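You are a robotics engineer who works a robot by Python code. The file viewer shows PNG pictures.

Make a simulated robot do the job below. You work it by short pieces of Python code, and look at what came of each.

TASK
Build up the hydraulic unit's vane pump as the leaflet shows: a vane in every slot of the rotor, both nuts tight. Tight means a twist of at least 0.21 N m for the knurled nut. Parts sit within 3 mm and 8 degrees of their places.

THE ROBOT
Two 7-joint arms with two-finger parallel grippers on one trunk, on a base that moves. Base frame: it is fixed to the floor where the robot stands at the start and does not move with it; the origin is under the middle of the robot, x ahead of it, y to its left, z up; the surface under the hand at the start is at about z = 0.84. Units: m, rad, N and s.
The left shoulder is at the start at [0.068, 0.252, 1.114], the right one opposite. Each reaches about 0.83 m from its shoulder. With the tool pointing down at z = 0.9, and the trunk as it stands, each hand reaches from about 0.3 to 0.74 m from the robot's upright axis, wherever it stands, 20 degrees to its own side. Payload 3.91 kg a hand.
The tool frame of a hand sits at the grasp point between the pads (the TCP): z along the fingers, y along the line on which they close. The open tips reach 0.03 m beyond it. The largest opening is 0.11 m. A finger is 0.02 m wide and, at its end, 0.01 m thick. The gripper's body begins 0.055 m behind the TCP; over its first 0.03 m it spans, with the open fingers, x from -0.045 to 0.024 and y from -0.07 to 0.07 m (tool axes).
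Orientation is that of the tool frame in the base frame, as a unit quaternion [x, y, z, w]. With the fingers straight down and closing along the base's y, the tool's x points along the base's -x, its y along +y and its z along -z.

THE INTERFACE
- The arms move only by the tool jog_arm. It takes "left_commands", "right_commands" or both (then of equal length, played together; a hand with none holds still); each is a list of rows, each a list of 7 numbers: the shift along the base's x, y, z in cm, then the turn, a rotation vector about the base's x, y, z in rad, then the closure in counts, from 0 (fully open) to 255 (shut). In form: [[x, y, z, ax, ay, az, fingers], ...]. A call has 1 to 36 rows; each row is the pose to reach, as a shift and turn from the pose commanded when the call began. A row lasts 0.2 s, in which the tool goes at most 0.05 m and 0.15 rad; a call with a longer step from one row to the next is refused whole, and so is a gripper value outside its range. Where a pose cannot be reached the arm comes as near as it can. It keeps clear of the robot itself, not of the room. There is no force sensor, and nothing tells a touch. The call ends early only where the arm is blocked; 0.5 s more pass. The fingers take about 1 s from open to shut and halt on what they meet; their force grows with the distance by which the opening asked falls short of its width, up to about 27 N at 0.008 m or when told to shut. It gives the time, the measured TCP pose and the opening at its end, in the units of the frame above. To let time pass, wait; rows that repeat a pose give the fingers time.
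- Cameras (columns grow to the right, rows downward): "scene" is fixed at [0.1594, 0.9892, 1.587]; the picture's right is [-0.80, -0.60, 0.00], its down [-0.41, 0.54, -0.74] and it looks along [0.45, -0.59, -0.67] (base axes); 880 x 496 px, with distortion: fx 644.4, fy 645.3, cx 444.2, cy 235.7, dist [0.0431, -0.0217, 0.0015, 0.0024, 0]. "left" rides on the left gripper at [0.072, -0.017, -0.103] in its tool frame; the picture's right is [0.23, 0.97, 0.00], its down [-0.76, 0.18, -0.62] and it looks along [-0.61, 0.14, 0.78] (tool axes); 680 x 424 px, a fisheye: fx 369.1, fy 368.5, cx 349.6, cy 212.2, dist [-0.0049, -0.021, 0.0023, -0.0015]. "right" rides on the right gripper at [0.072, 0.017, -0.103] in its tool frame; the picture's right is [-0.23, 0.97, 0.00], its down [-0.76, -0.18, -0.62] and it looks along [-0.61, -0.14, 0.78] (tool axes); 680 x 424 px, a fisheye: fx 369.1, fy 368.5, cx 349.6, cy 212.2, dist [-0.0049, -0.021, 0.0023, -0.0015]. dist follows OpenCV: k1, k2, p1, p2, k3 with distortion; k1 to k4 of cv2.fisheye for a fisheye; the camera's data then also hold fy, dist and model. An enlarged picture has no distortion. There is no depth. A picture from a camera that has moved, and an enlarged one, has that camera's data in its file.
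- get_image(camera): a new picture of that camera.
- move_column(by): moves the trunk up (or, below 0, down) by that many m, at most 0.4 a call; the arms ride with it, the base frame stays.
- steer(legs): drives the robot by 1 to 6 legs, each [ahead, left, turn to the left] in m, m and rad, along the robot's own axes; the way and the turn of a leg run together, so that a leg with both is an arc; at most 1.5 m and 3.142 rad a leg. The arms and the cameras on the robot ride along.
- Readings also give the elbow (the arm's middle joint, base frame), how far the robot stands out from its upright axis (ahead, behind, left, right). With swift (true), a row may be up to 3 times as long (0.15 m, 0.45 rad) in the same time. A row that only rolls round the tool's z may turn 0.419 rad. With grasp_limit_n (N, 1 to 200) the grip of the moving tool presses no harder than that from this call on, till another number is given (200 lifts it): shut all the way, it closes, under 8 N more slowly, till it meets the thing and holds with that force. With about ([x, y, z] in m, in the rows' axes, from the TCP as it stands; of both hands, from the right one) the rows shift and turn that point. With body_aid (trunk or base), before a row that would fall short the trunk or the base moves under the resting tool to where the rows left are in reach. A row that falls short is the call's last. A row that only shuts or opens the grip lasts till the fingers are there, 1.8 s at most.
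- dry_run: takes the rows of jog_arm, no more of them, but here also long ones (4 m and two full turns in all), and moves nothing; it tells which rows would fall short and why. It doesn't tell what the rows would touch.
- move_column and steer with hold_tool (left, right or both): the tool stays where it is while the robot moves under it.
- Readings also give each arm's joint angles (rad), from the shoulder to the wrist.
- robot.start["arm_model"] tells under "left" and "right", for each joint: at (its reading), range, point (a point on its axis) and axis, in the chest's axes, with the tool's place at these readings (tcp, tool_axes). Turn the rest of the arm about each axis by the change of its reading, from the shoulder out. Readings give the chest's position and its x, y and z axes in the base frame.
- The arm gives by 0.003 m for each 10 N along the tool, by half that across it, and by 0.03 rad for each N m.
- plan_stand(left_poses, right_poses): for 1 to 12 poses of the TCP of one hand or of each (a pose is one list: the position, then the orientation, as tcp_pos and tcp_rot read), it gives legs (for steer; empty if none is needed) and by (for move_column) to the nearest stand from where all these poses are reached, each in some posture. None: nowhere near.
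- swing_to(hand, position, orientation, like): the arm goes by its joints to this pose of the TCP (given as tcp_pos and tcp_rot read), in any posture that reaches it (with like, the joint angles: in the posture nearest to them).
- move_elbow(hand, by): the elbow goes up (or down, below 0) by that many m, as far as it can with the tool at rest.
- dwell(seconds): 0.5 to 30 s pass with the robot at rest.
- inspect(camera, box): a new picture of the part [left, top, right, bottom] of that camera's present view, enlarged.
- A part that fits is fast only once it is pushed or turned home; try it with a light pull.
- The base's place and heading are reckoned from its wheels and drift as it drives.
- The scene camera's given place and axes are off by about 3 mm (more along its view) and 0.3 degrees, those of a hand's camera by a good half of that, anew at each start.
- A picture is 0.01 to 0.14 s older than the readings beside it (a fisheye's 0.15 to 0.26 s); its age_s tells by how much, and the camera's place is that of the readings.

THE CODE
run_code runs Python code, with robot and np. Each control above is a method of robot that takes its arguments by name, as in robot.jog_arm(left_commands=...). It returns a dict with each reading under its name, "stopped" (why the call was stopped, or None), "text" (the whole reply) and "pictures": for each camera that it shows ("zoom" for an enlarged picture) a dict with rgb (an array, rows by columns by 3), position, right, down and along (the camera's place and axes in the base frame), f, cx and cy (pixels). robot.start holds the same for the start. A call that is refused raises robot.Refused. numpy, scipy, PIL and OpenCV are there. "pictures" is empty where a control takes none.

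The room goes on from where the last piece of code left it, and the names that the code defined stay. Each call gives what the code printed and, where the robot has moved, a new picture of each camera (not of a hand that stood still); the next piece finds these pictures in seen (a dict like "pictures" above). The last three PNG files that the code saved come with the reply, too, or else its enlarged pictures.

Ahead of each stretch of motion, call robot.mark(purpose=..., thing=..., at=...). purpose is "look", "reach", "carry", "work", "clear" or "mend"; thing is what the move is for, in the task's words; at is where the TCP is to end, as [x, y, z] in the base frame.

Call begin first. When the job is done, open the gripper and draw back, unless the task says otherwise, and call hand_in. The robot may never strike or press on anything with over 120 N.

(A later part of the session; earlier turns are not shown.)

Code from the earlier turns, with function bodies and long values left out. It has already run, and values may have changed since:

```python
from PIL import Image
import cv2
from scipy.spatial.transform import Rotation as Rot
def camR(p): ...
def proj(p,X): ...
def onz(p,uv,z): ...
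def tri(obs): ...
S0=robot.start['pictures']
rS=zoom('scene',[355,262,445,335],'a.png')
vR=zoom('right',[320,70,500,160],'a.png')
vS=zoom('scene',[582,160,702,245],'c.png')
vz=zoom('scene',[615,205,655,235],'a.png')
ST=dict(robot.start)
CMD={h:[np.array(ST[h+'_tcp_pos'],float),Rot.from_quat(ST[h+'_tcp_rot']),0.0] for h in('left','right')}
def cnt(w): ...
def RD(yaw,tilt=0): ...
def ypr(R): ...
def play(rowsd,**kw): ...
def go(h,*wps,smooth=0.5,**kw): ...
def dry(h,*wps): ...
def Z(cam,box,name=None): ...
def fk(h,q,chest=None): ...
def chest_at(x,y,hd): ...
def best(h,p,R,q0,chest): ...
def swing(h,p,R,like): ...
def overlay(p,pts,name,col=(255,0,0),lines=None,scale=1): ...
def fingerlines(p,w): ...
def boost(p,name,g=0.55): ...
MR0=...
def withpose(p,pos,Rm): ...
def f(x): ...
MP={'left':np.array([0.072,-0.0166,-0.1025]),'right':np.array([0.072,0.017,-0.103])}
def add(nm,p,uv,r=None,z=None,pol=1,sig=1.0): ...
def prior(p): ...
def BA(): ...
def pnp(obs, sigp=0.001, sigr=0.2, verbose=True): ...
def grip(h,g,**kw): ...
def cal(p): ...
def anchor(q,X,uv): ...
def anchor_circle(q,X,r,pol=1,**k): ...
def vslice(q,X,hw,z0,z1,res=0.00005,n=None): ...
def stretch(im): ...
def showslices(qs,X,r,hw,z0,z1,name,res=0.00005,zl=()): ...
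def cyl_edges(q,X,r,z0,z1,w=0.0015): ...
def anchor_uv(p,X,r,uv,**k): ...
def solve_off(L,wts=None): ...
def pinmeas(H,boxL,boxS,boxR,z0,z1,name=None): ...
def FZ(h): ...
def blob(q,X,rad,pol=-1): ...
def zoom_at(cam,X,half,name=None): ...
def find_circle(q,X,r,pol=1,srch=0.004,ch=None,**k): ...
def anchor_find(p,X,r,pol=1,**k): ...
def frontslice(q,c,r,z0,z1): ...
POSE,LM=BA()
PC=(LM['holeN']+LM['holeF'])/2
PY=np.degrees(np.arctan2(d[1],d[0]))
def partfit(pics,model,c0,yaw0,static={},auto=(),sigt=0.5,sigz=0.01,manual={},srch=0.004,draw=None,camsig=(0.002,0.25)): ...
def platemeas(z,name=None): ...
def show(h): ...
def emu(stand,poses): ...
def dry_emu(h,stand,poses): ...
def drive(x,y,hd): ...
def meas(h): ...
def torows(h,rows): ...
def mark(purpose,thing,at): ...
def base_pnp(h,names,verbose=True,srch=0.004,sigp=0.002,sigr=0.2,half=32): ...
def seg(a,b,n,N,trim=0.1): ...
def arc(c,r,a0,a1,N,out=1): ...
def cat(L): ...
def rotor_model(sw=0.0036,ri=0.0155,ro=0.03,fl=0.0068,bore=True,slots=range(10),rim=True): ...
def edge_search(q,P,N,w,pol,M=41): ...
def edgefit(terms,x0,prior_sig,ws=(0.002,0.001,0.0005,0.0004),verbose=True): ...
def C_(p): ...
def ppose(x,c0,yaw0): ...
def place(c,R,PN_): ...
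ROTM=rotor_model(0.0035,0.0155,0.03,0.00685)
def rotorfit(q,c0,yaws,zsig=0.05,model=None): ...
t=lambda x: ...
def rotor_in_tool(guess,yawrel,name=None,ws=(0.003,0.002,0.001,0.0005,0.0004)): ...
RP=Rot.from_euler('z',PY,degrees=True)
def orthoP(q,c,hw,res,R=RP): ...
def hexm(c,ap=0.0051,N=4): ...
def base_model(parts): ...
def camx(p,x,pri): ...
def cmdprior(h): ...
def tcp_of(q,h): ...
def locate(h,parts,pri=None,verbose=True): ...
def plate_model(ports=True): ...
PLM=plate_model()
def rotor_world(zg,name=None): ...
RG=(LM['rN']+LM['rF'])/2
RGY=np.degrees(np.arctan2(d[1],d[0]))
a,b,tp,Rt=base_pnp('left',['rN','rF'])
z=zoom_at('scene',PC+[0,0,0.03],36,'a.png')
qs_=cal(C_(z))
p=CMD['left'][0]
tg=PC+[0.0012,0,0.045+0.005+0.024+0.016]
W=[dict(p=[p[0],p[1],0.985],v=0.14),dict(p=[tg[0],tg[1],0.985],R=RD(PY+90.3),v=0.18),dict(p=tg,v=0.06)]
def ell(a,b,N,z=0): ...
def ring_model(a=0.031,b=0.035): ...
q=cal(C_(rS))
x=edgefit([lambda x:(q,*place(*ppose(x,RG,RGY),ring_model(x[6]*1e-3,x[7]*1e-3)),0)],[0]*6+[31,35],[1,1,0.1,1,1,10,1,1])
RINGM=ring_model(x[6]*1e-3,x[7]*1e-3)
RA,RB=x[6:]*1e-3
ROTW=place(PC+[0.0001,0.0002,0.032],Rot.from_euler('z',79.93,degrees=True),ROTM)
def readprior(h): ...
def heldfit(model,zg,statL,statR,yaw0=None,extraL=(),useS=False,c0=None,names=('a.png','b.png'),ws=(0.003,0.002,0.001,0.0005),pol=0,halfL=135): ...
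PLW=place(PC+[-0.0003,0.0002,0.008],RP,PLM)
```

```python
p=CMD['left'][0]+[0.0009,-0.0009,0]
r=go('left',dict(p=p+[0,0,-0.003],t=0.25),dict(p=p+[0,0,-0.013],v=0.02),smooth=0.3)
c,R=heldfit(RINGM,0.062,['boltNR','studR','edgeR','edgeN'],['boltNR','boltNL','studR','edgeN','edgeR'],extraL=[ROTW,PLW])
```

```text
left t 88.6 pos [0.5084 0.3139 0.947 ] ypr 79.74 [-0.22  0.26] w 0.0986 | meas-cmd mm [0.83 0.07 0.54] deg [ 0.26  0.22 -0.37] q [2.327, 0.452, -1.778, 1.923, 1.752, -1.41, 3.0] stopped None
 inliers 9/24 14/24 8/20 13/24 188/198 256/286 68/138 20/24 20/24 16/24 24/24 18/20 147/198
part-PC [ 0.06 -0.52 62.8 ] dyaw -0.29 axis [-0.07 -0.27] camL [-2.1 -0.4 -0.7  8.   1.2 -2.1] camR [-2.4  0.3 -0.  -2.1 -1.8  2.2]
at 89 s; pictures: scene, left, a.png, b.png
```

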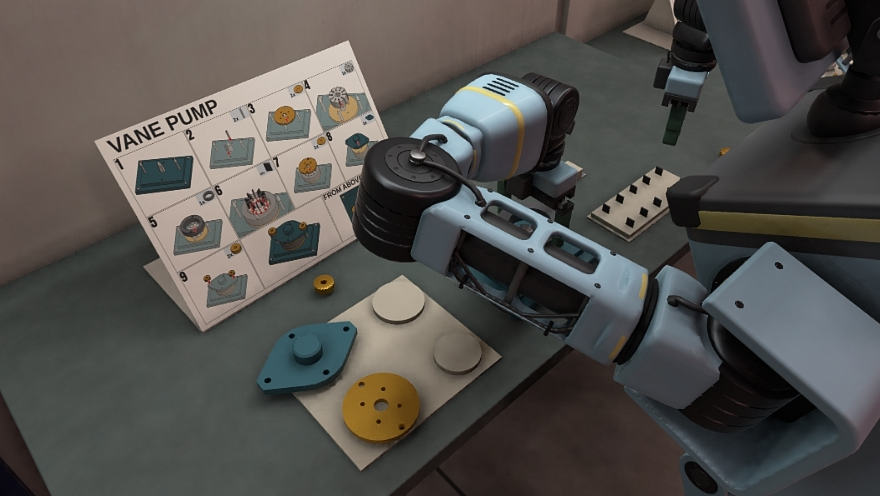

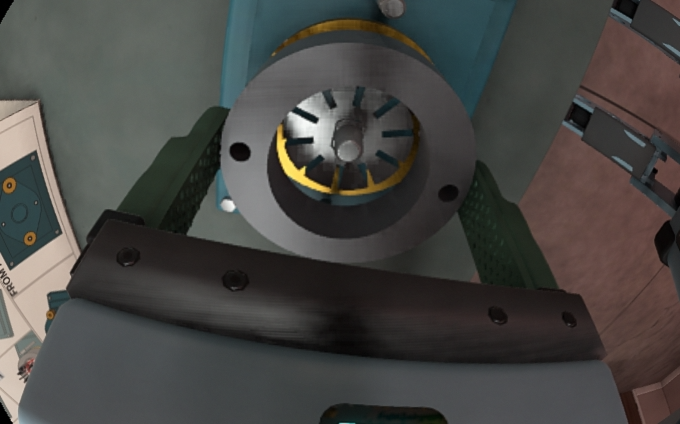

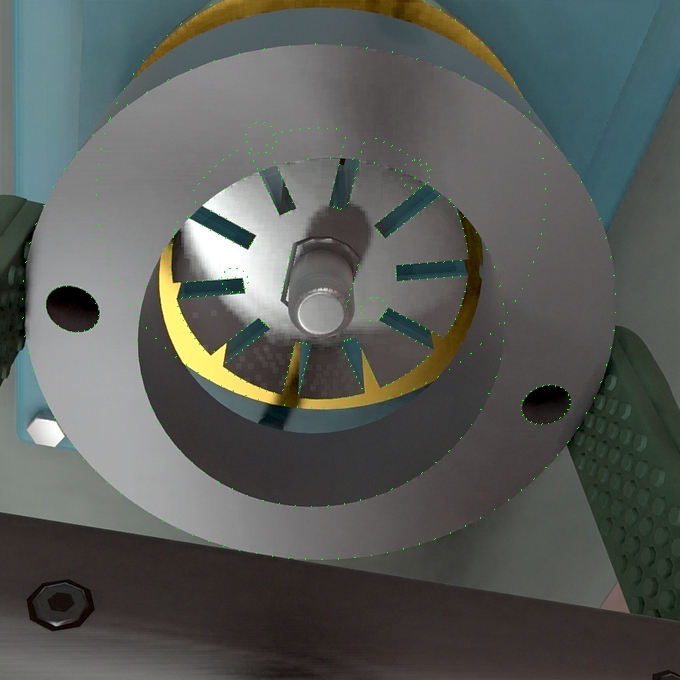

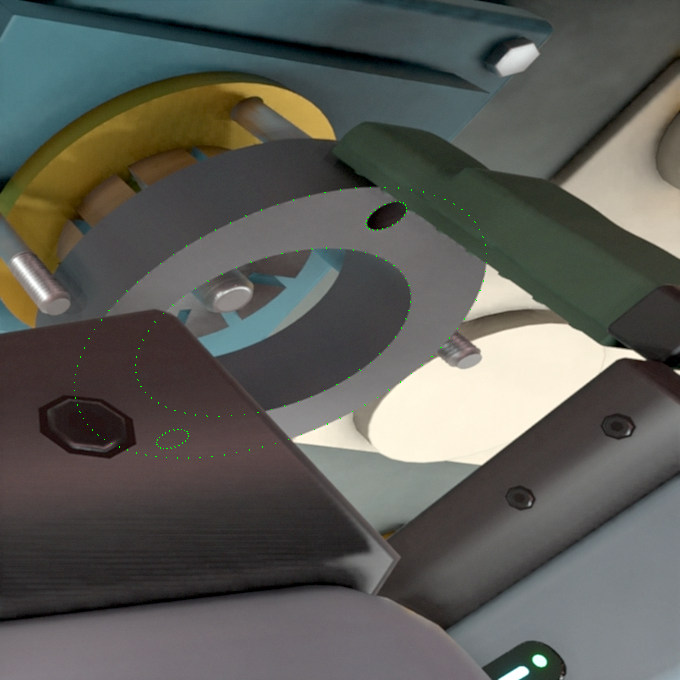

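```python
p=CMD['left'][0]
r=go('left',dict(p=p+[0,0.0002,-0.012],R=Rot.from_euler('z',-0.2,degrees=True)*CMD['left'][1],v=0.03),smooth=0.3)
c,R=heldfit(RINGM,0.0508,['boltNR','studR','edgeR','edgeN'],['boltNR','boltNL','studR','edgeN','edgeR'],extraL=[ROTW])
if c[2]-PC[2]<0.053 and not r['stopped']:
    p=CMD['left'][0]; dz=c[2]-PC[2]-0.032
    r=go('left',dict(p=p+[0,0,-dz+0.002],v=0.04),dict(p=p+[0,0,-dz-0.0045],v=0.02),smooth=0.3)
    _c=CMD['left'][0].copy(); CMD['left'][0]=_c+[0,0,0.0045]; c,R=heldfit(RINGM,0.032,['boltNR','studR','edgeR','edgeN'],['boltNR','boltNL','studR','edgeN','edgeR'],extraL=[ROTW]); CMD['left'][0]=_c
```

```text
left t 89.8 pos [0.5089 0.3129 0.9355] ypr 79.74 [-0.22  0.26] w 0.0986 | meas-cmd mm [ 1.33 -1.13  1.04] deg [ 0.26  0.22 -0.17] q [2.306, 0.45, -1.791, 1.922, 1.73, -1.396, 3.004] stopped None
 inliers 8/24 13/24 8/20 10/24 191/198 259/286 19/24 17/24 17/24 24/24 19/20 153/198
part-PC [ 0.46 -0.24 50.75] dyaw -0.41 axis [-0.01 -0.32] camL [-1.4 -0.5 -0.9 10.2  2.6 -0.2] camR [-2.4  0.4 -0.  -2.1 -1.8  2. ]
left t 91.3 pos [0.5088 0.3131 0.9171] ypr 79.74 [-0.22  0.26] w 0.0986 | meas-cmd mm [ 1.23 -0.93  5.89] deg [ 0.26  0.22 -0.17] q [2.295, 0.436, -1.857, 1.918, 1.705, -1.33, 3.005] stopped None
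 inliers 7/24 12/24 10/20 11/24 180/198 280/286 19/24 19/24 8/24 24/24 18/20 155/198
part-PC [ 0.28  0.15 32.19] dyaw -0.1 axis [-0.06 -0.04] camL [-1.5 -0.  -0.7  9.1  2.   1.1] camR [-3.6  0.7  0.9 -2.7 -6.3  1.7]
at 91 s; pictures: scene, left, a.png, b.png
```

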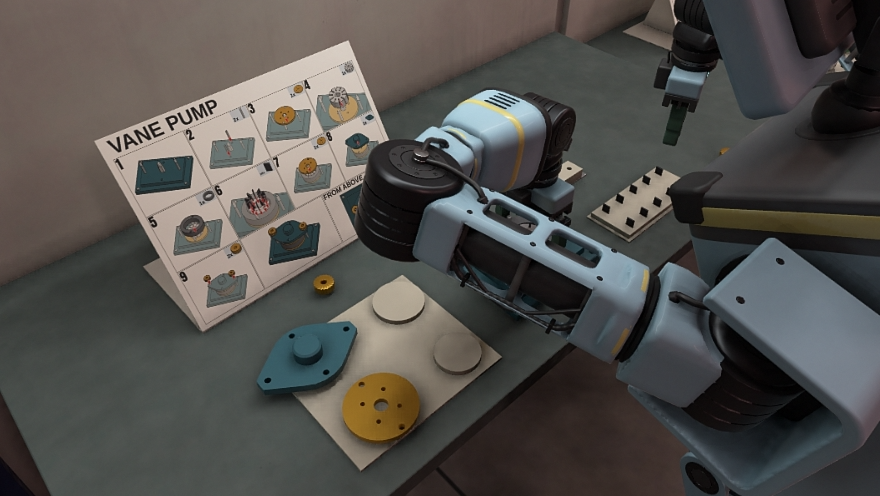

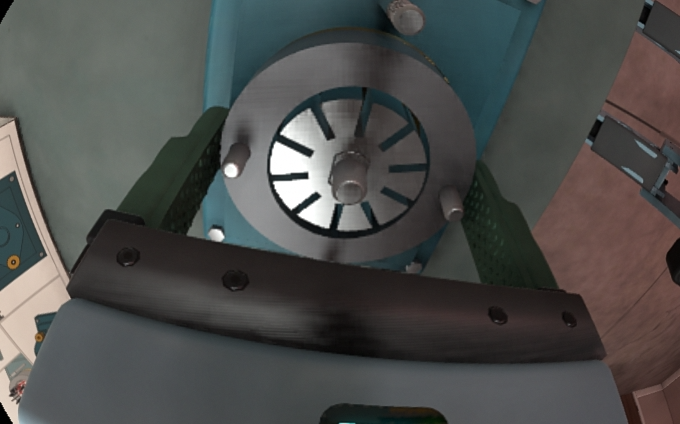

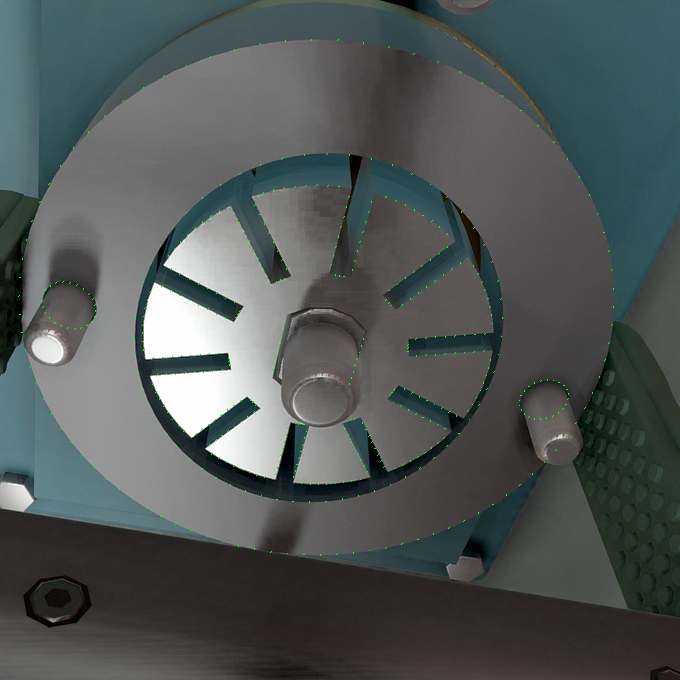

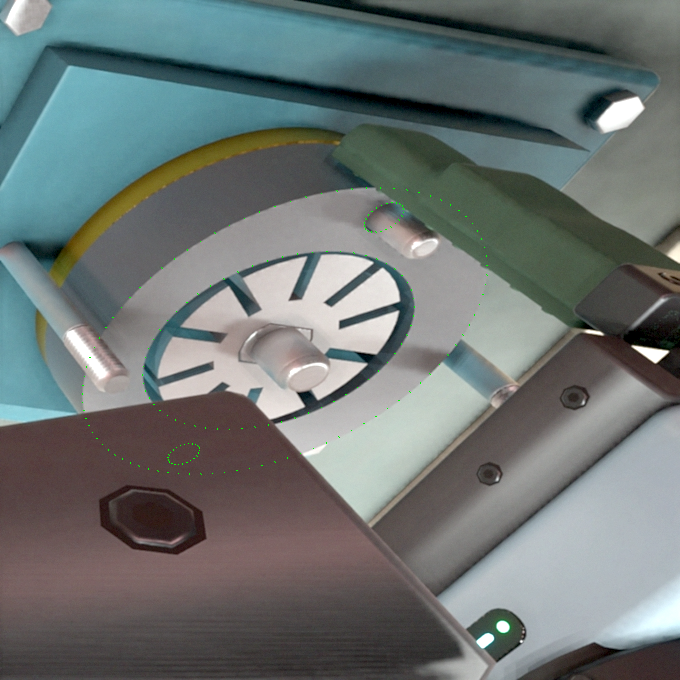

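```python
P2=(LM['p2N']+LM['p2F'])/2; d=LM['p2F']-LM['p2N']; P2Y=np.degrees(np.arctan2(d[1],d[0])); print(P2,P2Y)
mark('clear','cam ring',P2+[0,0,0.09])
p=CMD['left'][0]
W=[dict(p=p+[0,0,0.0045],t=0.15),dict(g=0,t=0.2),dict(t=0.3),dict(p=[p[0],p[1],0.985],v=0.15),dict(p=[P2[0],P2[1]-0.02,0.985],R=RD(P2Y+78),v=0.22),dict(p=P2+[0,0,0.075],v=0.15)]
print(dry_emu('left',(ST['robot x, y, heading'][0],ST['robot x, y, heading'][1],np.degrees(ST['robot x, y, heading'][2])),[([p[0],p[1],0.985],75),([P2[0],P2[1],0.985],68),(P2+[0,0,0.02],68),([P2[0],P2[1],0.985],68),([p[0],p[1],0.985],68),([p[0],p[1],0.93],68)]))
r=go('left',*W)
vR3=Z('right',[185,5,465,165],'a.png'); vz3=Z('right',[345,40,400,95],'b.png'); sP=zoom_at('scene',PC+[0,0,0.03],36,'c.png')
```

```text
[0.508  0.6655 0.8614] -10.717200793278792
every row is in reach
left t 95.3 pos [0.5096 0.6652 0.9361] ypr 67.39 [ 0.06 -0.1 ] w 0.1098 | meas-cmd mm [ 1.63 -0.22 -0.29] deg [-0.1  -0.06  0.1 ] q [2.395, 1.503, -1.854, 2.15, 1.609, -1.585, 1.997] stopped None
at 95 s; pictures: scene, left, a.png, b.png, c.png
```

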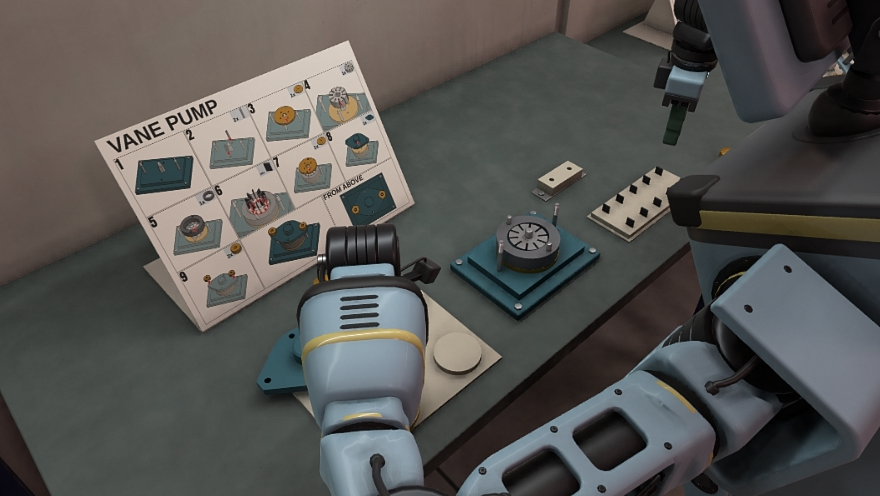

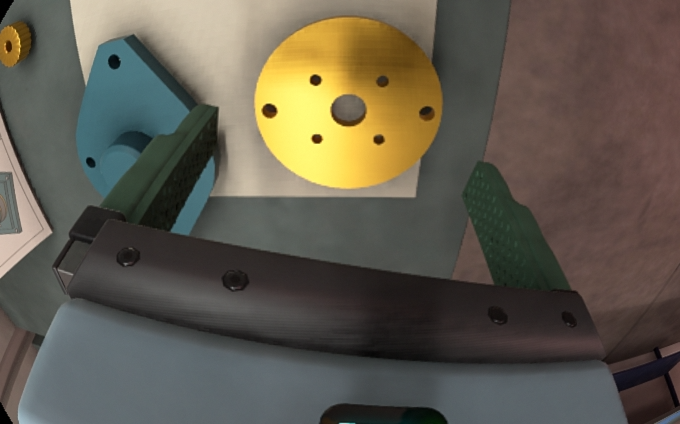

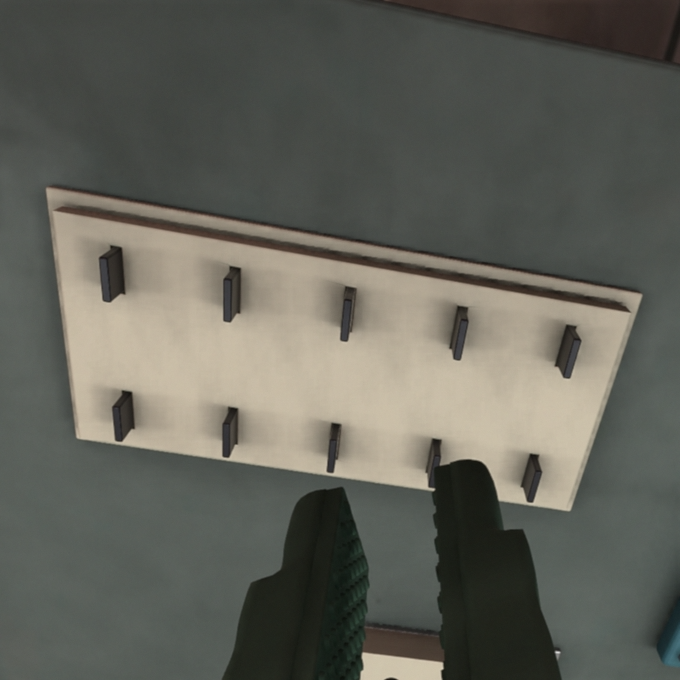

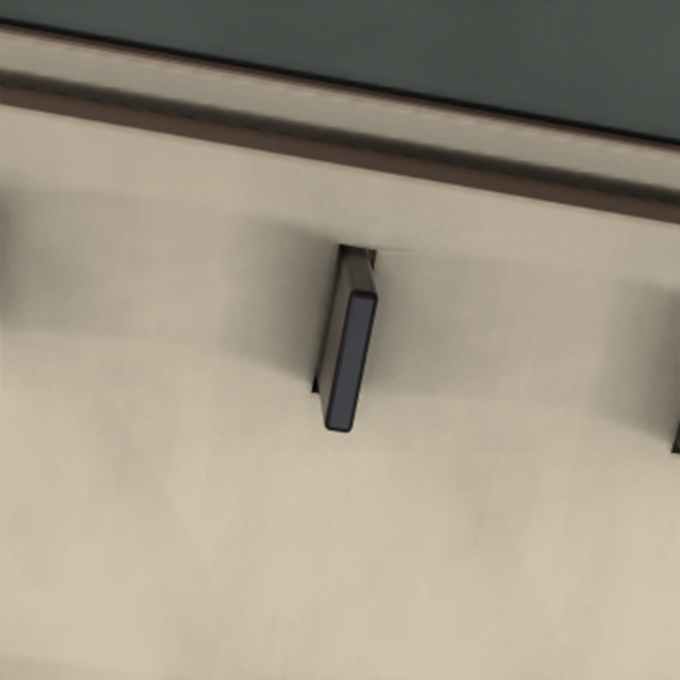

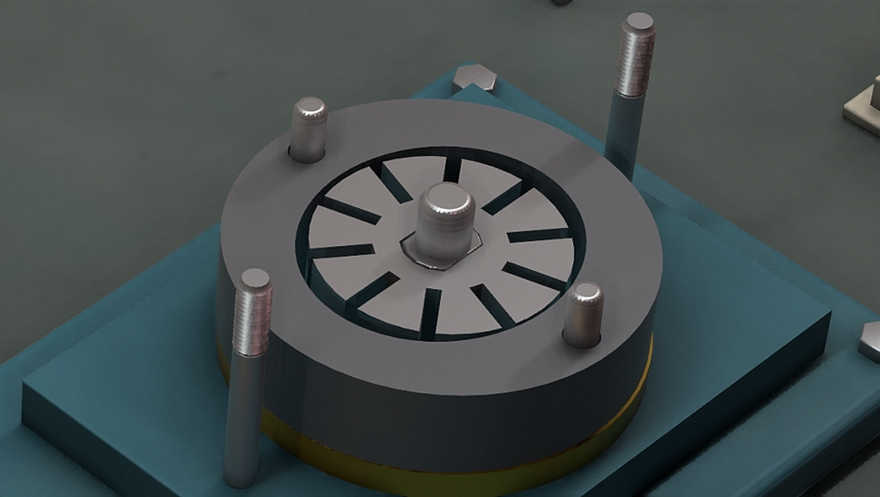

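```python
qS=cal(C_(vS)); qR0=withpose(C_(vR),*POSE['R0'])
RK0=(LM['rackNR']+LM['rackNL'])/2; d=LM['rackNL']-LM['rackNR']; RKY=np.degrees(np.arctan2(d[1],d[0]))-90; print(RK0,RKY,np.linalg.norm(d))
print(RP.inv().apply(onz(qS,[(146,309)],RK0[2])[0]-RK0))
def rect(a,b,N=20,sides='NFLR',trim=0.05):
    S={'N':seg([-a,-b,0],[-a,b,0],[-1,0,0],N*2,trim),'F':seg([a,-b,0],[a,b,0],[1,0,0],N*2,trim),'L':seg([-a,b,0],[a,b,0],[0,1,0],N,trim),'R':seg([-a,-b,0],[a,-b,0],[0,-1,0],N,trim)}
    return cat([S[s] for s in sides])
RKC=RK0+RP.apply([0.04,0,0]); pri=cmdprior('right'); C_(vR3)
rk=lambda x:place(*ppose(x,RKC,RKY),rect(x[6]*1e-3,x[7]*1e-3))
a,b,tp,Rt=locate('right',['boltNR','boltNL','boltFR','studR','edgeN','edgeR']); pri=(a,Rot.from_matrix(b))
x=edgefit([lambda x:(qS,*rk(x),-1),lambda x:(qR0,*rk(x),-1),lambda x:(camx(vR3,x[8:],pri),*rk(x),-1)],[0]*6+[40,100]+[0]*6,[3,3,1,0.1,0.1,10,3,3]+[1,1,1,3,3,3],ws=(0.002,0.001,0.0006)); print(x)
RKC,RKR=ppose(x,RKC,RKY); RKY=RKR.as_euler('zyx',degrees=True)[0]; RKA,RKB=x[6:8]*1e-3; qv=camx(vR3,x[8:],pri); print(RKC,RKY,tcp_of(qv,'right')[0]-CMD['right'][0])
man={'n0':[(104,279),(683,116)],'n1':[(228,301),(611,169)],'n2':[(346,319),(536,225)],'n3':[(459,339),(459,283)],'n4':[(572,358),(378,343)],'f0':[(118,423),(544,46)],'f1':[(227,439),(471,97)],'f2':[(332,454),(397,151)],'f4':[(534,484),(238,263)]}
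for n,(u1,u2) in man.items():
    X,e=tri([(qv,u1),(qS,u2)]); print(n,np.round(RKR.inv().apply(X-RKC)*1e3,2),np.round(e,2))
c=RKC+RKR.apply([-0.025,0.04,0.0145]); q3=withpose(vz3,qv['position'],camR(qv))
im1=stretch(orthoP(q3,c,0.011,0.00004,RKR)); c4=RKC+RKR.apply([-0.025,0.08,0])
im2,n,a_,zs=vslice(cal(vz),c4+RKR.apply([0,0.0015,0]),0.011,RKC[2]-0.003,RKC[2]+0.019,res=0.00004,n=RKR.apply([1,0,0]))
Image.fromarray(np.concatenate([im1[:550,:550],stretch(im2)[:550,:550]],1)).save('a.png')
```

```text
[0.3791 0.0627 0.8518] -10.104027665345697 0.20016560917810772
[0.0798 0.1007 0.    ]
 inliers 8/24 19/24 24/24 24/24 24/24 20/20
 tcp [0.398  0.0806 1.0304] (np.float64(12.06), array([-0.13, -0.13])) true-cmd [-1.99  0.57  0.39]
 inliers 106/120 111/120 115/120
[ -0.0457   0.3827   0.8565   0.0257  -0.0057  -0.7283  39.9779 100.551    0.0482  -0.232   -2.496   -0.3657  -2.7325   0.4396]
[0.4184 0.056  0.8526] -10.14575555645256 [-0.0017  0.0003 -0.0019]
n0 [-25.47 -79.43  14.92] [0.13 0.13]
n1 [-25.43 -39.22  15.59] [0.21 0.21]
n2 [-25.48   0.1   15.06] [0.22 0.22]
n3 [-25.05  39.09  14.34] [0.16 0.16]
n4 [-25.    79.29  14.43] [0.29 0.29]
f0 [ 24.09 -78.8   15.01] [0.22 0.22]
f1 [ 24.14 -39.13  15.  ] [0.42 0.42]
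f2 [24.03  0.12 14.53] [0.44 0.44]
f4 [24.43 79.16 13.88] [0.73 0.73]
at 95 s; pictures: a.png
```

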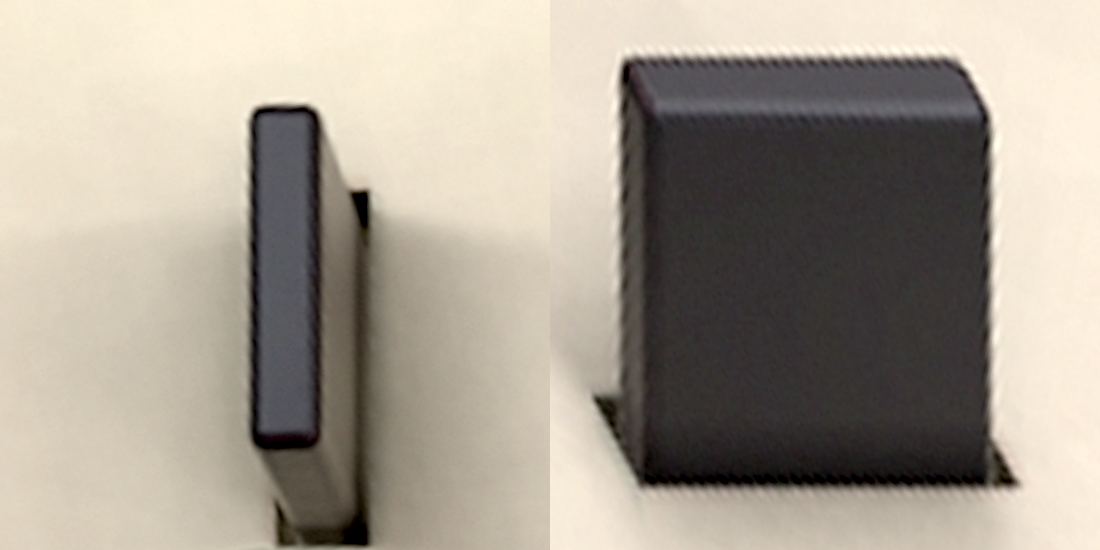

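```python
CMD['right'][0]=CMD['right'][0]+[-0.0017,0.0006,-0.0003]
VP={f'{s}{i}':RKC+RKR.apply([-0.0251 if s=='n' else 0.0244,(i-2)*0.0396,0.0145]) for s in 'nf' for i in range(5)}
RKW=place(RKC,RKR,rect(RKA,RKB))
GO=cnt(0.015)
v=VP['n3']; tg=v+[0,0,0.0235]
mark('reach','vane',tg)
r=go('right',dict(p=tg+[0,0,0.03],R=RD(RKY),g=GO,v=0.18),dict(p=tg,v=0.08),smooth=0.4)
g1=C_(Z('right',[270,60,430,220],'a.png')); g2=C_(Z('right',[0,0,680,300],'b.png')); g3=C_(zoom_at('scene',v,22,'c.png'))
```

```text
right t 97.0 pos [0.401  0.0983 0.8898] ypr -10.15 [0. 0.] w 0.0157 | meas-cmd mm [ 0.36 -1.13 -0.84] deg [ 0.  0. -0.] q [1.99, 0.761, -1.588, 2.271, -1.665, 1.553, -1.63] stopped None
at 97 s; pictures: scene, right, a.png, b.png, c.png
```

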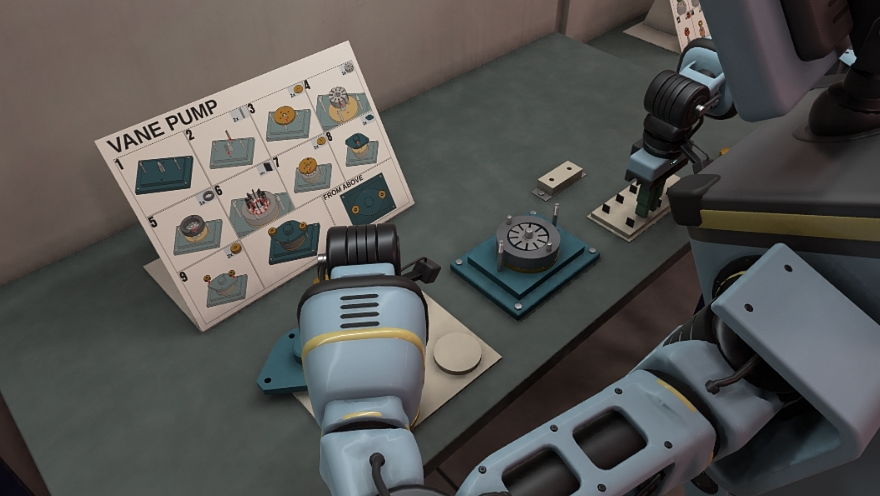

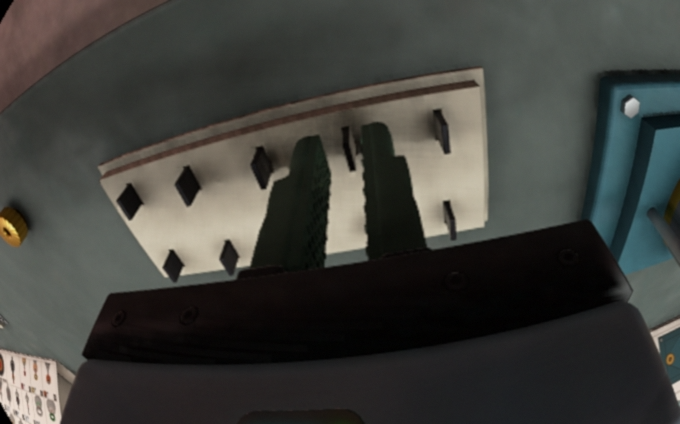

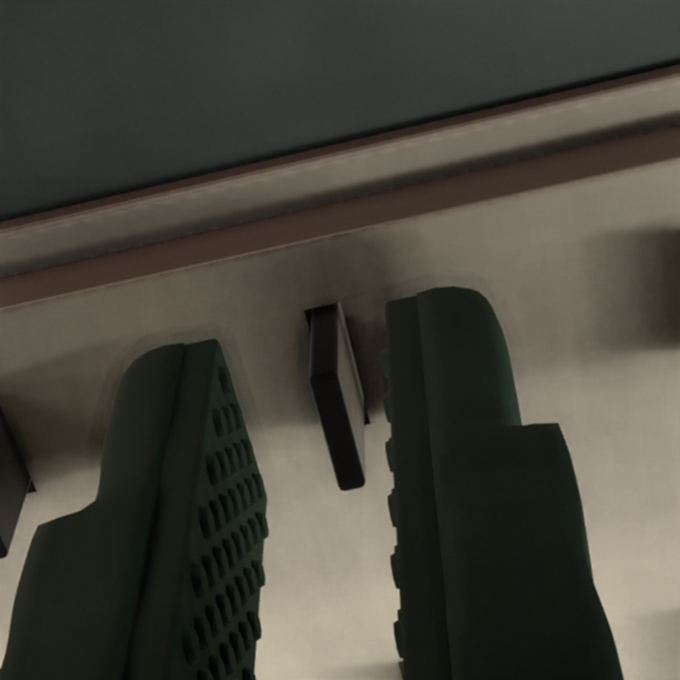

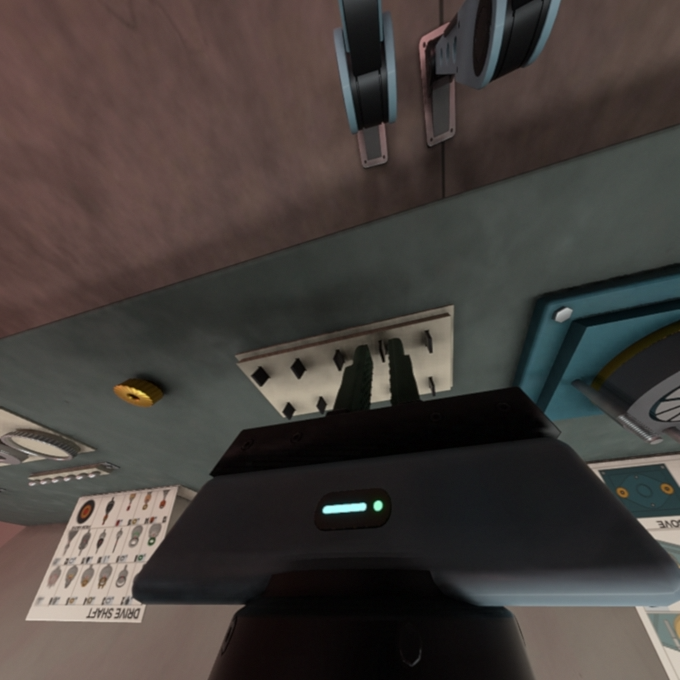

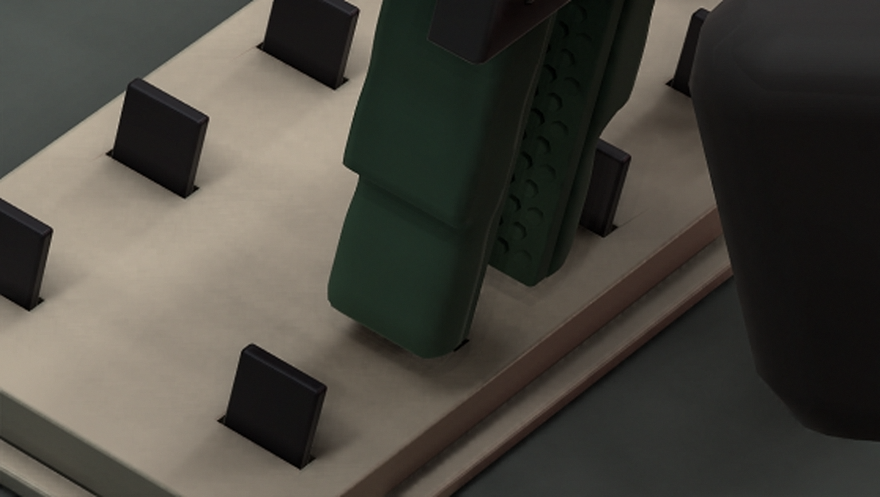

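```python
VL,VT,VH=0.014,0.0028,0.024
def vane_sil(q,c,R,zlo,top=True):
    """outline edges of an upright vane (top centre c) as the camera q sees them, down to zlo below the top"""
    l=R.inv().apply(q['position']-c); sx=np.sign(l[0]); sy=np.sign(l[1]); a=VL/2-0.00012; b=VT/2; L=[]
    up=np.array([0,0,1.])
    def add(p0,p1,n,N):
        P,Nn=seg(p0,p1,n,N,0.15); t=np.array(p1,float)-p0; L.append((P,Nn,np.tile(t/np.linalg.norm(t),(N,1))))
    if top:
        add([-a,-sy*b,-0.0004],[a,-sy*b,-0.0004],[0,-sy,0],10); add([-sx*a,-b,-0.0002],[-sx*a,b,-0.0002],[-sx,0,0],4)
    add([sx*(a-0.0003),-sy*b,0],[sx*(a-0.0003),-sy*b,-zlo],[0,-sy,0],8); add([-sx*(a-0.0003),sy*b,0],[-sx*(a-0.0003),sy*b,-zlo],[0,sy,0],8)
    return place(c,R,[np.concatenate([l_[i] for l_ in L]) for i in range(3)])
def rack_locate(v,name=None):
    pri=cmdprior('right'); terms=[]; l=RKR.inv().apply(v-RKC)
    for du,dv in((-0.03,-0.08),(-0.03,0.08),(0.0,0.0),(0.025,0.085),(0.025,-0.085)):
        X=RKC+RKR.apply([du,dv if dv else l[1],0]); uv=proj(camx(S0['right'],[0]*6,pri),X)[0]
        if not(5<uv[0]<675 and 5<uv[1]<250): continue
        z=C_(zoom_at('right',X,70 if dv else 120)); terms.append(lambda x,z=z:(camx(z,x,pri),*RKW,-1))
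    zv=C_(Z('right',[310,105,390,185]))
    vp=lambda x:(v+RKR.apply([x[6]*1e-3,x[7]*1e-3,0]),RKR*Rot.from_euler('z',x[8]*1e-3))
    terms.append(lambda x:(camx(zv,x,pri),*vane_sil(camx(zv,x,pri),*vp(x),0.012),1))
    x=edgefit(terms,[0]*9,[1.5,1.5,1.5,4,4,4,0.5,0.4,20],ws=(0.003,0.0015,0.0008,0.0004)); q=camx(zv,x,pri); tp,Rt=tcp_of(q,'right'); c,R=vp(x); vt=Rt.inv().apply(c-tp)
    if name: q['rgb']=stretch(q['rgb']); overlay(q,None,name,lines=[[p_,p_+5e-5] for p_ in terms[-1](x)[1]])
    print('true-cmd',np.round((tp-CMD['right'][0])*1e3,2),'ypr',ypr(Rt),'vane in slot',np.round(x[6:],2),'vane top in tool mm',np.round(vt*1e3,2)); return vt,tp,Rt,q
vt,tp,Rt,q=rack_locate(v,'a.png')
X,e=tri([(withpose(g1,q['position'],camR(q)),(218,339)),(cal(g3),(531,288))]); print('tip corner in tool',Rt.inv().apply(X-tp),e)
```

```text
inliers 37/120 23/120 43/120 18/120 20/30
true-cmd [ 0.03 -1.72  1.72] ypr (np.float64(-10.18), array([ 0.06, -0.17])) vane in slot [  0.03  -0.57 -13.91] vane top in tool mm [ 0.34  1.19 25.22]
tip corner in tool [ 0.0104 -0.0093  0.0327] [np.float64(0.56), np.float64(0.56)]
at 97 s; pictures: a.png
```

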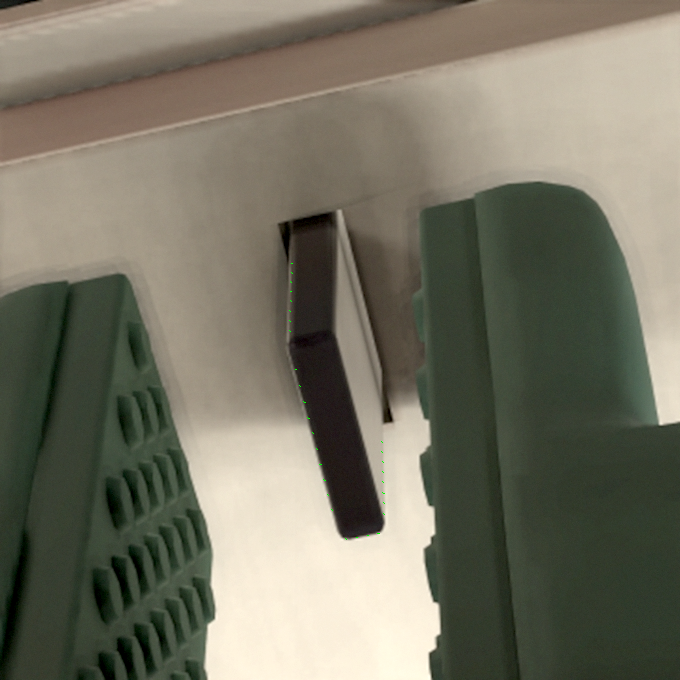

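```python
RC=PC+[0.0001,0.0002,0.032]; RY=79.93
def slot(k):
    th=RY+36*k; yaw=(th+100.5)%180-100.5; a=np.radians(th-PY); rb=1/np.hypot(np.cos(a)/RA,np.sin(a)/RB)
    rr=0.0155+VL/2+min((rb-0.0155-VL)/2,0.0015); return th,yaw,rr,RC+rr*np.array([np.cos(np.radians(th)),np.sin(np.radians(th)),0])
for k_ in range(10): print(k_,slot(k_))
def pick_carry(vt,Rt,k,hover=0.0025,bias=np.zeros(3)):
    p=CMD['right'][0]+Rt.apply([0,vt[1],0])*(abs(vt[1])>0.0005)
    r=play({'right':[[p,CMD['right'][1],cnt(0.008)],[p,CMD['right'][1],255.]]})
    th,yaw,rr,S=slot(k); R=RD(yaw); tg=S+[0,0,hover+VH]-R.apply([vt[0],0,vt[2]])-bias
    mark('carry','vane',tg-[0,0,0.017])
    mid=p*0.45+tg*0.55; mid[2]=0.992; 
    W=[dict(p=p+[0,0,0.02],v=0.08),dict(p=[p[0],p[1],0.95],v=0.2),dict(p=mid,R=RD(RKY+(yaw-RKY)*0.6),v=0.22),dict(p=[tg[0],tg[1],0.988],R=R,v=0.2),dict(p=tg,v=0.09)]
    return go('right',*W,smooth=0.4)
K=9; r=pick_carry(vt,Rt,K)
h1=C_(Z('right',[300,70,400,170],'a.png')); h2=C_(zoom_at('right',RC,105,'b.png')); h3=C_(zoom_at('scene',RC+[0,0,0.005],22,'c.png'))
```

```text
0 (79.93, -100.07, 0.024, array([0.5098, 0.3386, 0.9015]))
1 (115.93, -64.07, 0.024, array([0.4951, 0.3366, 0.9015]))
2 (151.93, -28.069999999999993, np.float64(0.02348818154033905), array([0.4848, 0.326 , 0.9015]))
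3 (187.93, 7.930000000000007, np.float64(0.023492284021617633), array([0.4823, 0.3117, 0.9015]))
4 (223.93, 43.93000000000001, 0.024, array([0.4883, 0.2983, 0.9015]))
5 (259.93, -100.07, 0.024, array([0.5014, 0.2913, 0.9015]))
6 (295.93, -64.07, 0.024, array([0.5161, 0.2934, 0.9015]))
7 (331.93, -28.069999999999993, np.float64(0.02348818154033905), array([0.5263, 0.3039, 0.9015]))
8 (367.93, 7.930000000000007, np.float64(0.02349228402161763), array([0.5288, 0.3182, 0.9015]))
9 (403.93, 43.93000000000001, 0.024, array([0.5228, 0.3316, 0.9015]))
right t 97.5 pos [0.401  0.0996 0.8912] ypr -10.15 [0. 0.] w 0.0019 | meas-cmd mm [ 0.15 -1.    0.56] deg [ 0.  0. -0.] q [1.99, 0.759, -1.588, 2.272, -1.667, 1.553, -1.627] stopped None
right t 100.8 pos [0.5248 0.3291 0.954 ] ypr 44.28 [-0.09  0.21] w 0.002 | meas-cmd mm [ 1.68 -2.79  0.81] deg [0.21 0.09 0.35] q [2.091, -0.04, -1.506, 1.436, -1.557, 1.635, -2.611] stopped None
at 101 s; pictures: scene, right, a.png, b.png, c.png
```

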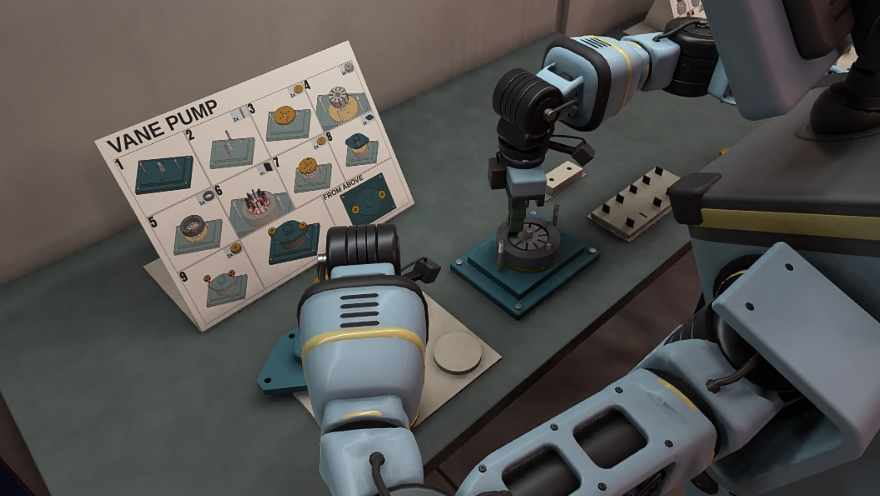

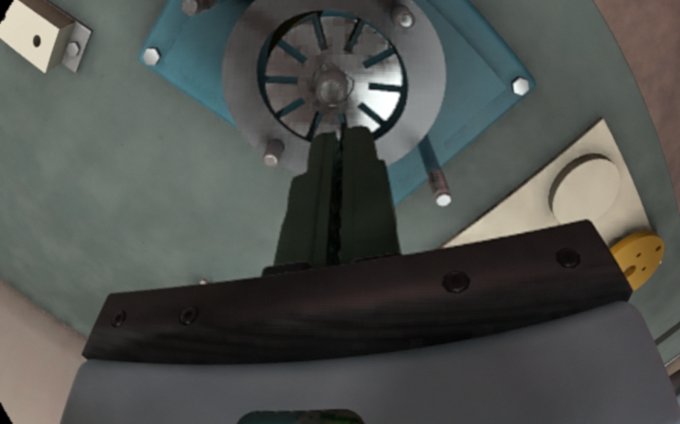

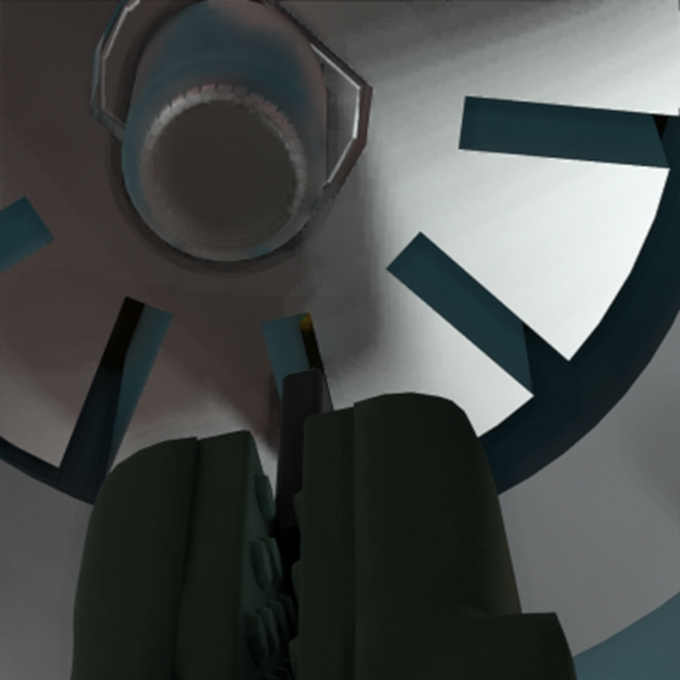

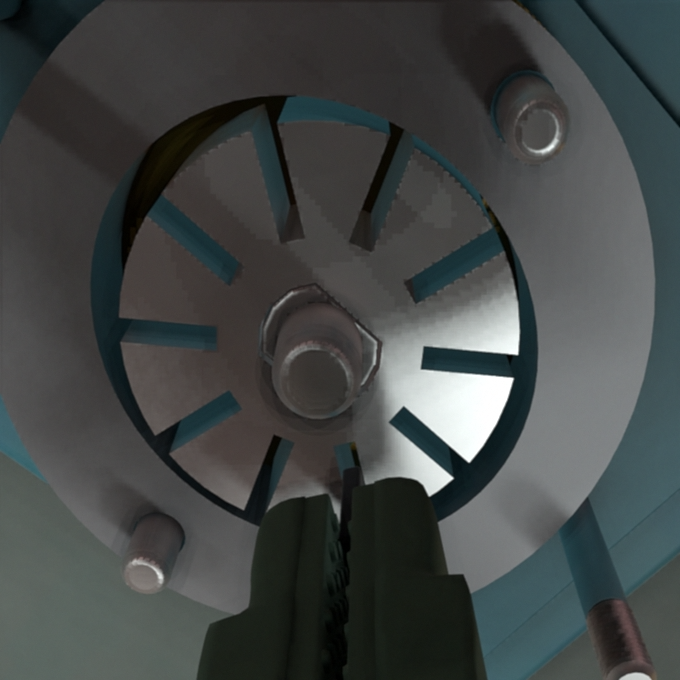

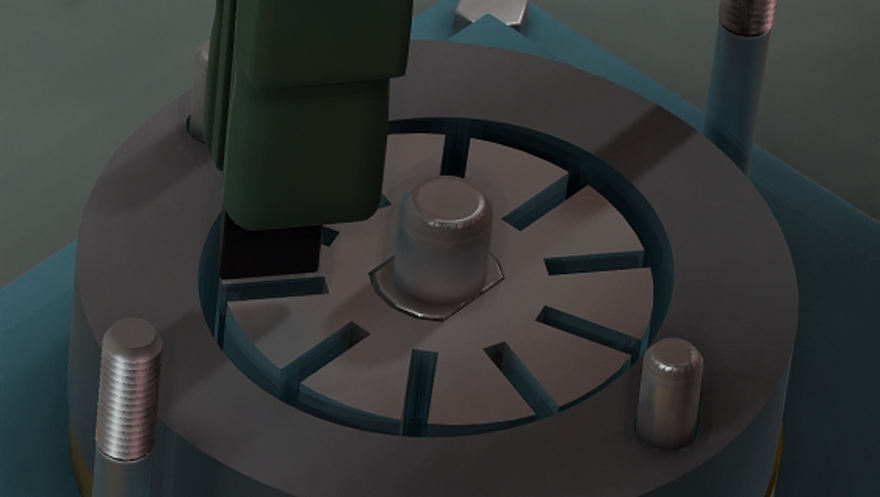

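```python
RINGW=place(PC+[0.0003,0.00015,0.032],RP,cat([arc([0,0,0],0.05,0,356,90),ell(RA,RB,60)]))
def segs(L):
    out=[]
    for p0,p1,n,N in L:
        P,Nn=seg(p0,p1,n,N,0.15); t=np.array(p1,float)-p0; out.append((P,Nn,np.tile(t/np.linalg.norm(t),(N,1))))
    return [np.concatenate([o[i] for o in out]) for i in range(3)]
def vane_low(q,c,R,hand):
    """outline of the vane's lower part; c: bottom centre, R: its axes with z up"""
    l=R.inv().apply(q['position']-c); sx=np.sign(l[0]); sy=np.sign(l[1]); a=VL/2; b=VT/2; rr=0.0005
    def ext(d,cx,cy):  # silhouette point of a rounded corner in direction d (2D)
        return np.array([cx,cy])+rr*np.array(d)
    h=l[:2]/np.linalg.norm(l[:2]); n=np.array([h[1],-h[0]])*sx*sy   # towards (+sx,-sy)
    e1=ext(n,sx*(a-rr),-sy*(b-rr)); e2=ext(-n,-sx*(a-rr),sy*(b-rr))
    m=np.array([l[2],-abs(l[0])]); m/=np.linalg.norm(m); bx=ext(m,a-rr,rr)
    m2=np.array([l[2],-abs(l[1])]); m2/=np.linalg.norm(m2); by=ext(m2,b-rr,rr)
    if hand:
        L=[([*e1,0.001],[*e1,0.014],[*n,0],12),([sx*bx[0],-b,bx[1]],[sx*bx[0],b,bx[1]],[sx,0,0],5),([sx*(a-0.0002),sy*(b-0.0001),0.0006],[sx*(a-0.0002),sy*(b-0.0001),0.005],[0,sy,0],5)]
    else:
        L=[([*e1,0.0006],[*e1,0.006],[*n,0],8),([*e2,0.0006],[*e2,0.006],[*(-n),0],8),([-a,sy*by[0],by[1]],[a,sy*by[0],by[1]],[0,sy,0],14),([sx*bx[0],-b,bx[1]],[sx*bx[0],b,bx[1]],[sx,0,0],3)]
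    return place(c,R,segs(L))
FLIP=Rot.from_quat([1,0,0,0])
def vane_meas(k,vb,name='a.png',dz=0.0,sig=(0.4,0.25,0.6,8),scene=True,ws=(0.0025,0.0015,0.0008,0.0004)):
    """vb: vane's bottom centre in the tool frame (prior)"""
    th,yaw,rr,S=slot(k); pri=cmdprior('right'); pri=(pri[0]+[0,0,dz],pri[1])
    zA=C_(zoom_at('right',RC,95)); zB=C_(Z('right',[305,85,375,155])); zS=cal(C_(zoom_at('scene',RC+[0,0,0.003],22)))
    rp=lambda x:(RC+[x[6]*1e-3,x[7]*1e-3,0],Rot.from_euler('z',np.radians(RY)+x[8]*1e-3))
    st=[lambda x:(camx(zA,x,pri),*place(*rp(x),ROTM),0),lambda x:(camx(zA,x,pri),*RINGW,0),lambda x:(camx(zB,x,pri),*place(*rp(x),ROTM),0),lambda x:(zS,*place(*rp(x),ROTM),0)]
    for n in ['boltNR','boltNL','boltFR','boltFL','studL','studR']:
        P,N,T=base_model([n]); uv=proj(camx(S0['right'],[0]*6,pri),P.mean(0))[0]
        if 5<uv[0]<675 and 0<uv[1]<215: z=C_(zoom_at('right',P.mean(0),32)); st.append(lambda x,z=z,P=P,N=N,T=T:(camx(z,x,pri),P,N,T,-1))
    x=edgefit(st,[0]*9,[2,2,2,5,5,5,0.3,0.3,20],ws=ws,verbose=False)
    q=camx(zB,x,pri); tp,Rt=tcp_of(q,'right'); c_r,R_r=rp(x)
    vp=lambda y:(tp+Rt.apply(np.array(vb)+np.array(y[:3])*1e-3),Rt*Rot.from_euler('y',y[3]*1e-3)*FLIP)
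    vt_=[lambda y:(q,*vane_low(q,*vp(y),True),0)]+([lambda y:(zS,*vane_low(zS,*vp(y),False),0)] if scene else [])
    y=edgefit(vt_,[0]*4,sig,ws=(0.0007,0.0004,0.0003)); c,R=vp(y)
    Rs=R_r*Rot.from_euler('z',36*k,degrees=True); l=Rs.inv().apply(c-c_r); dy=(R.as_euler('zyx',degrees=True)[0]-Rs.as_euler('zyx',degrees=True)[0]+90)%180-90
    off=np.array([l[0]-rr,l[1],l[2]])
    print(f'slot {k}: radial {off[0]*1e3:.2f} lateral {off[1]*1e3:.2f} height {off[2]*1e3:.2f} dyaw {dy:.2f} lean(r,l)',np.round(np.degrees(Rs.inv().apply(R.apply([0,0,1]))[:2]),2),'| vane in tool',np.round(np.array(vb)*1e3+y[:3],2),'pitch',round(y[3],1),'rotor',np.round(x[6:],2),'true-cmd',np.round((tp-CMD['right'][0])*1e3,2))
    if name:
        ims=[]
        for qq,hand in((q,True),(zS,False)):
            P=np.concatenate([vane_low(qq,c,R,hand)[0],place(c_r,R_r,ROTM)[0]]); u0,v0=proj(qq,c+[0,0,0.002])[0]; hw=170 if hand else 110; sc=260/hw
            M=np.array([[sc,0,260-sc*u0],[0,sc,260-sc*v0]]); im=stretch(cv2.warpAffine(qq['rgb'],M,(520,520),flags=cv2.INTER_CUBIC,borderMode=cv2.BORDER_REPLICATE)).copy()
            nv=len(vane_low(qq,c,R,hand)[0])
            for i,(u,v) in enumerate(proj(qq,P)): cv2.circle(im,(int(round(sc*(u-u0)+260)),int(round(sc*(v-v0)+260))),1,(255,0,0) if i<nv else (0,255,0),-1)
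            ims.append(im)
        Image.fromarray(np.concatenate(ims,1)).save(name)
    return dict(off=off,dyaw=dy,Rs=Rs,vb=np.array(vb)+y[:3]*1e-3,tp=tp,Rt=Rt,rot=(c_r,R_r))
m=vane_meas(K,[vt[0],0,vt[2]+VH])
```

```text
inliers 14/22 21/33
slot 9: radial -0.03 lateral 0.92 height 3.25 dyaw 0.34 lean(r,l) [ 0.15 -0.1 ] | vane in tool [ 0.43  0.26 48.08] pitch -2.7 rotor [ 0.01  0.09 -1.63] true-cmd [-0.14  0.7  -0.4 ]
at 101 s; pictures: a.png
```

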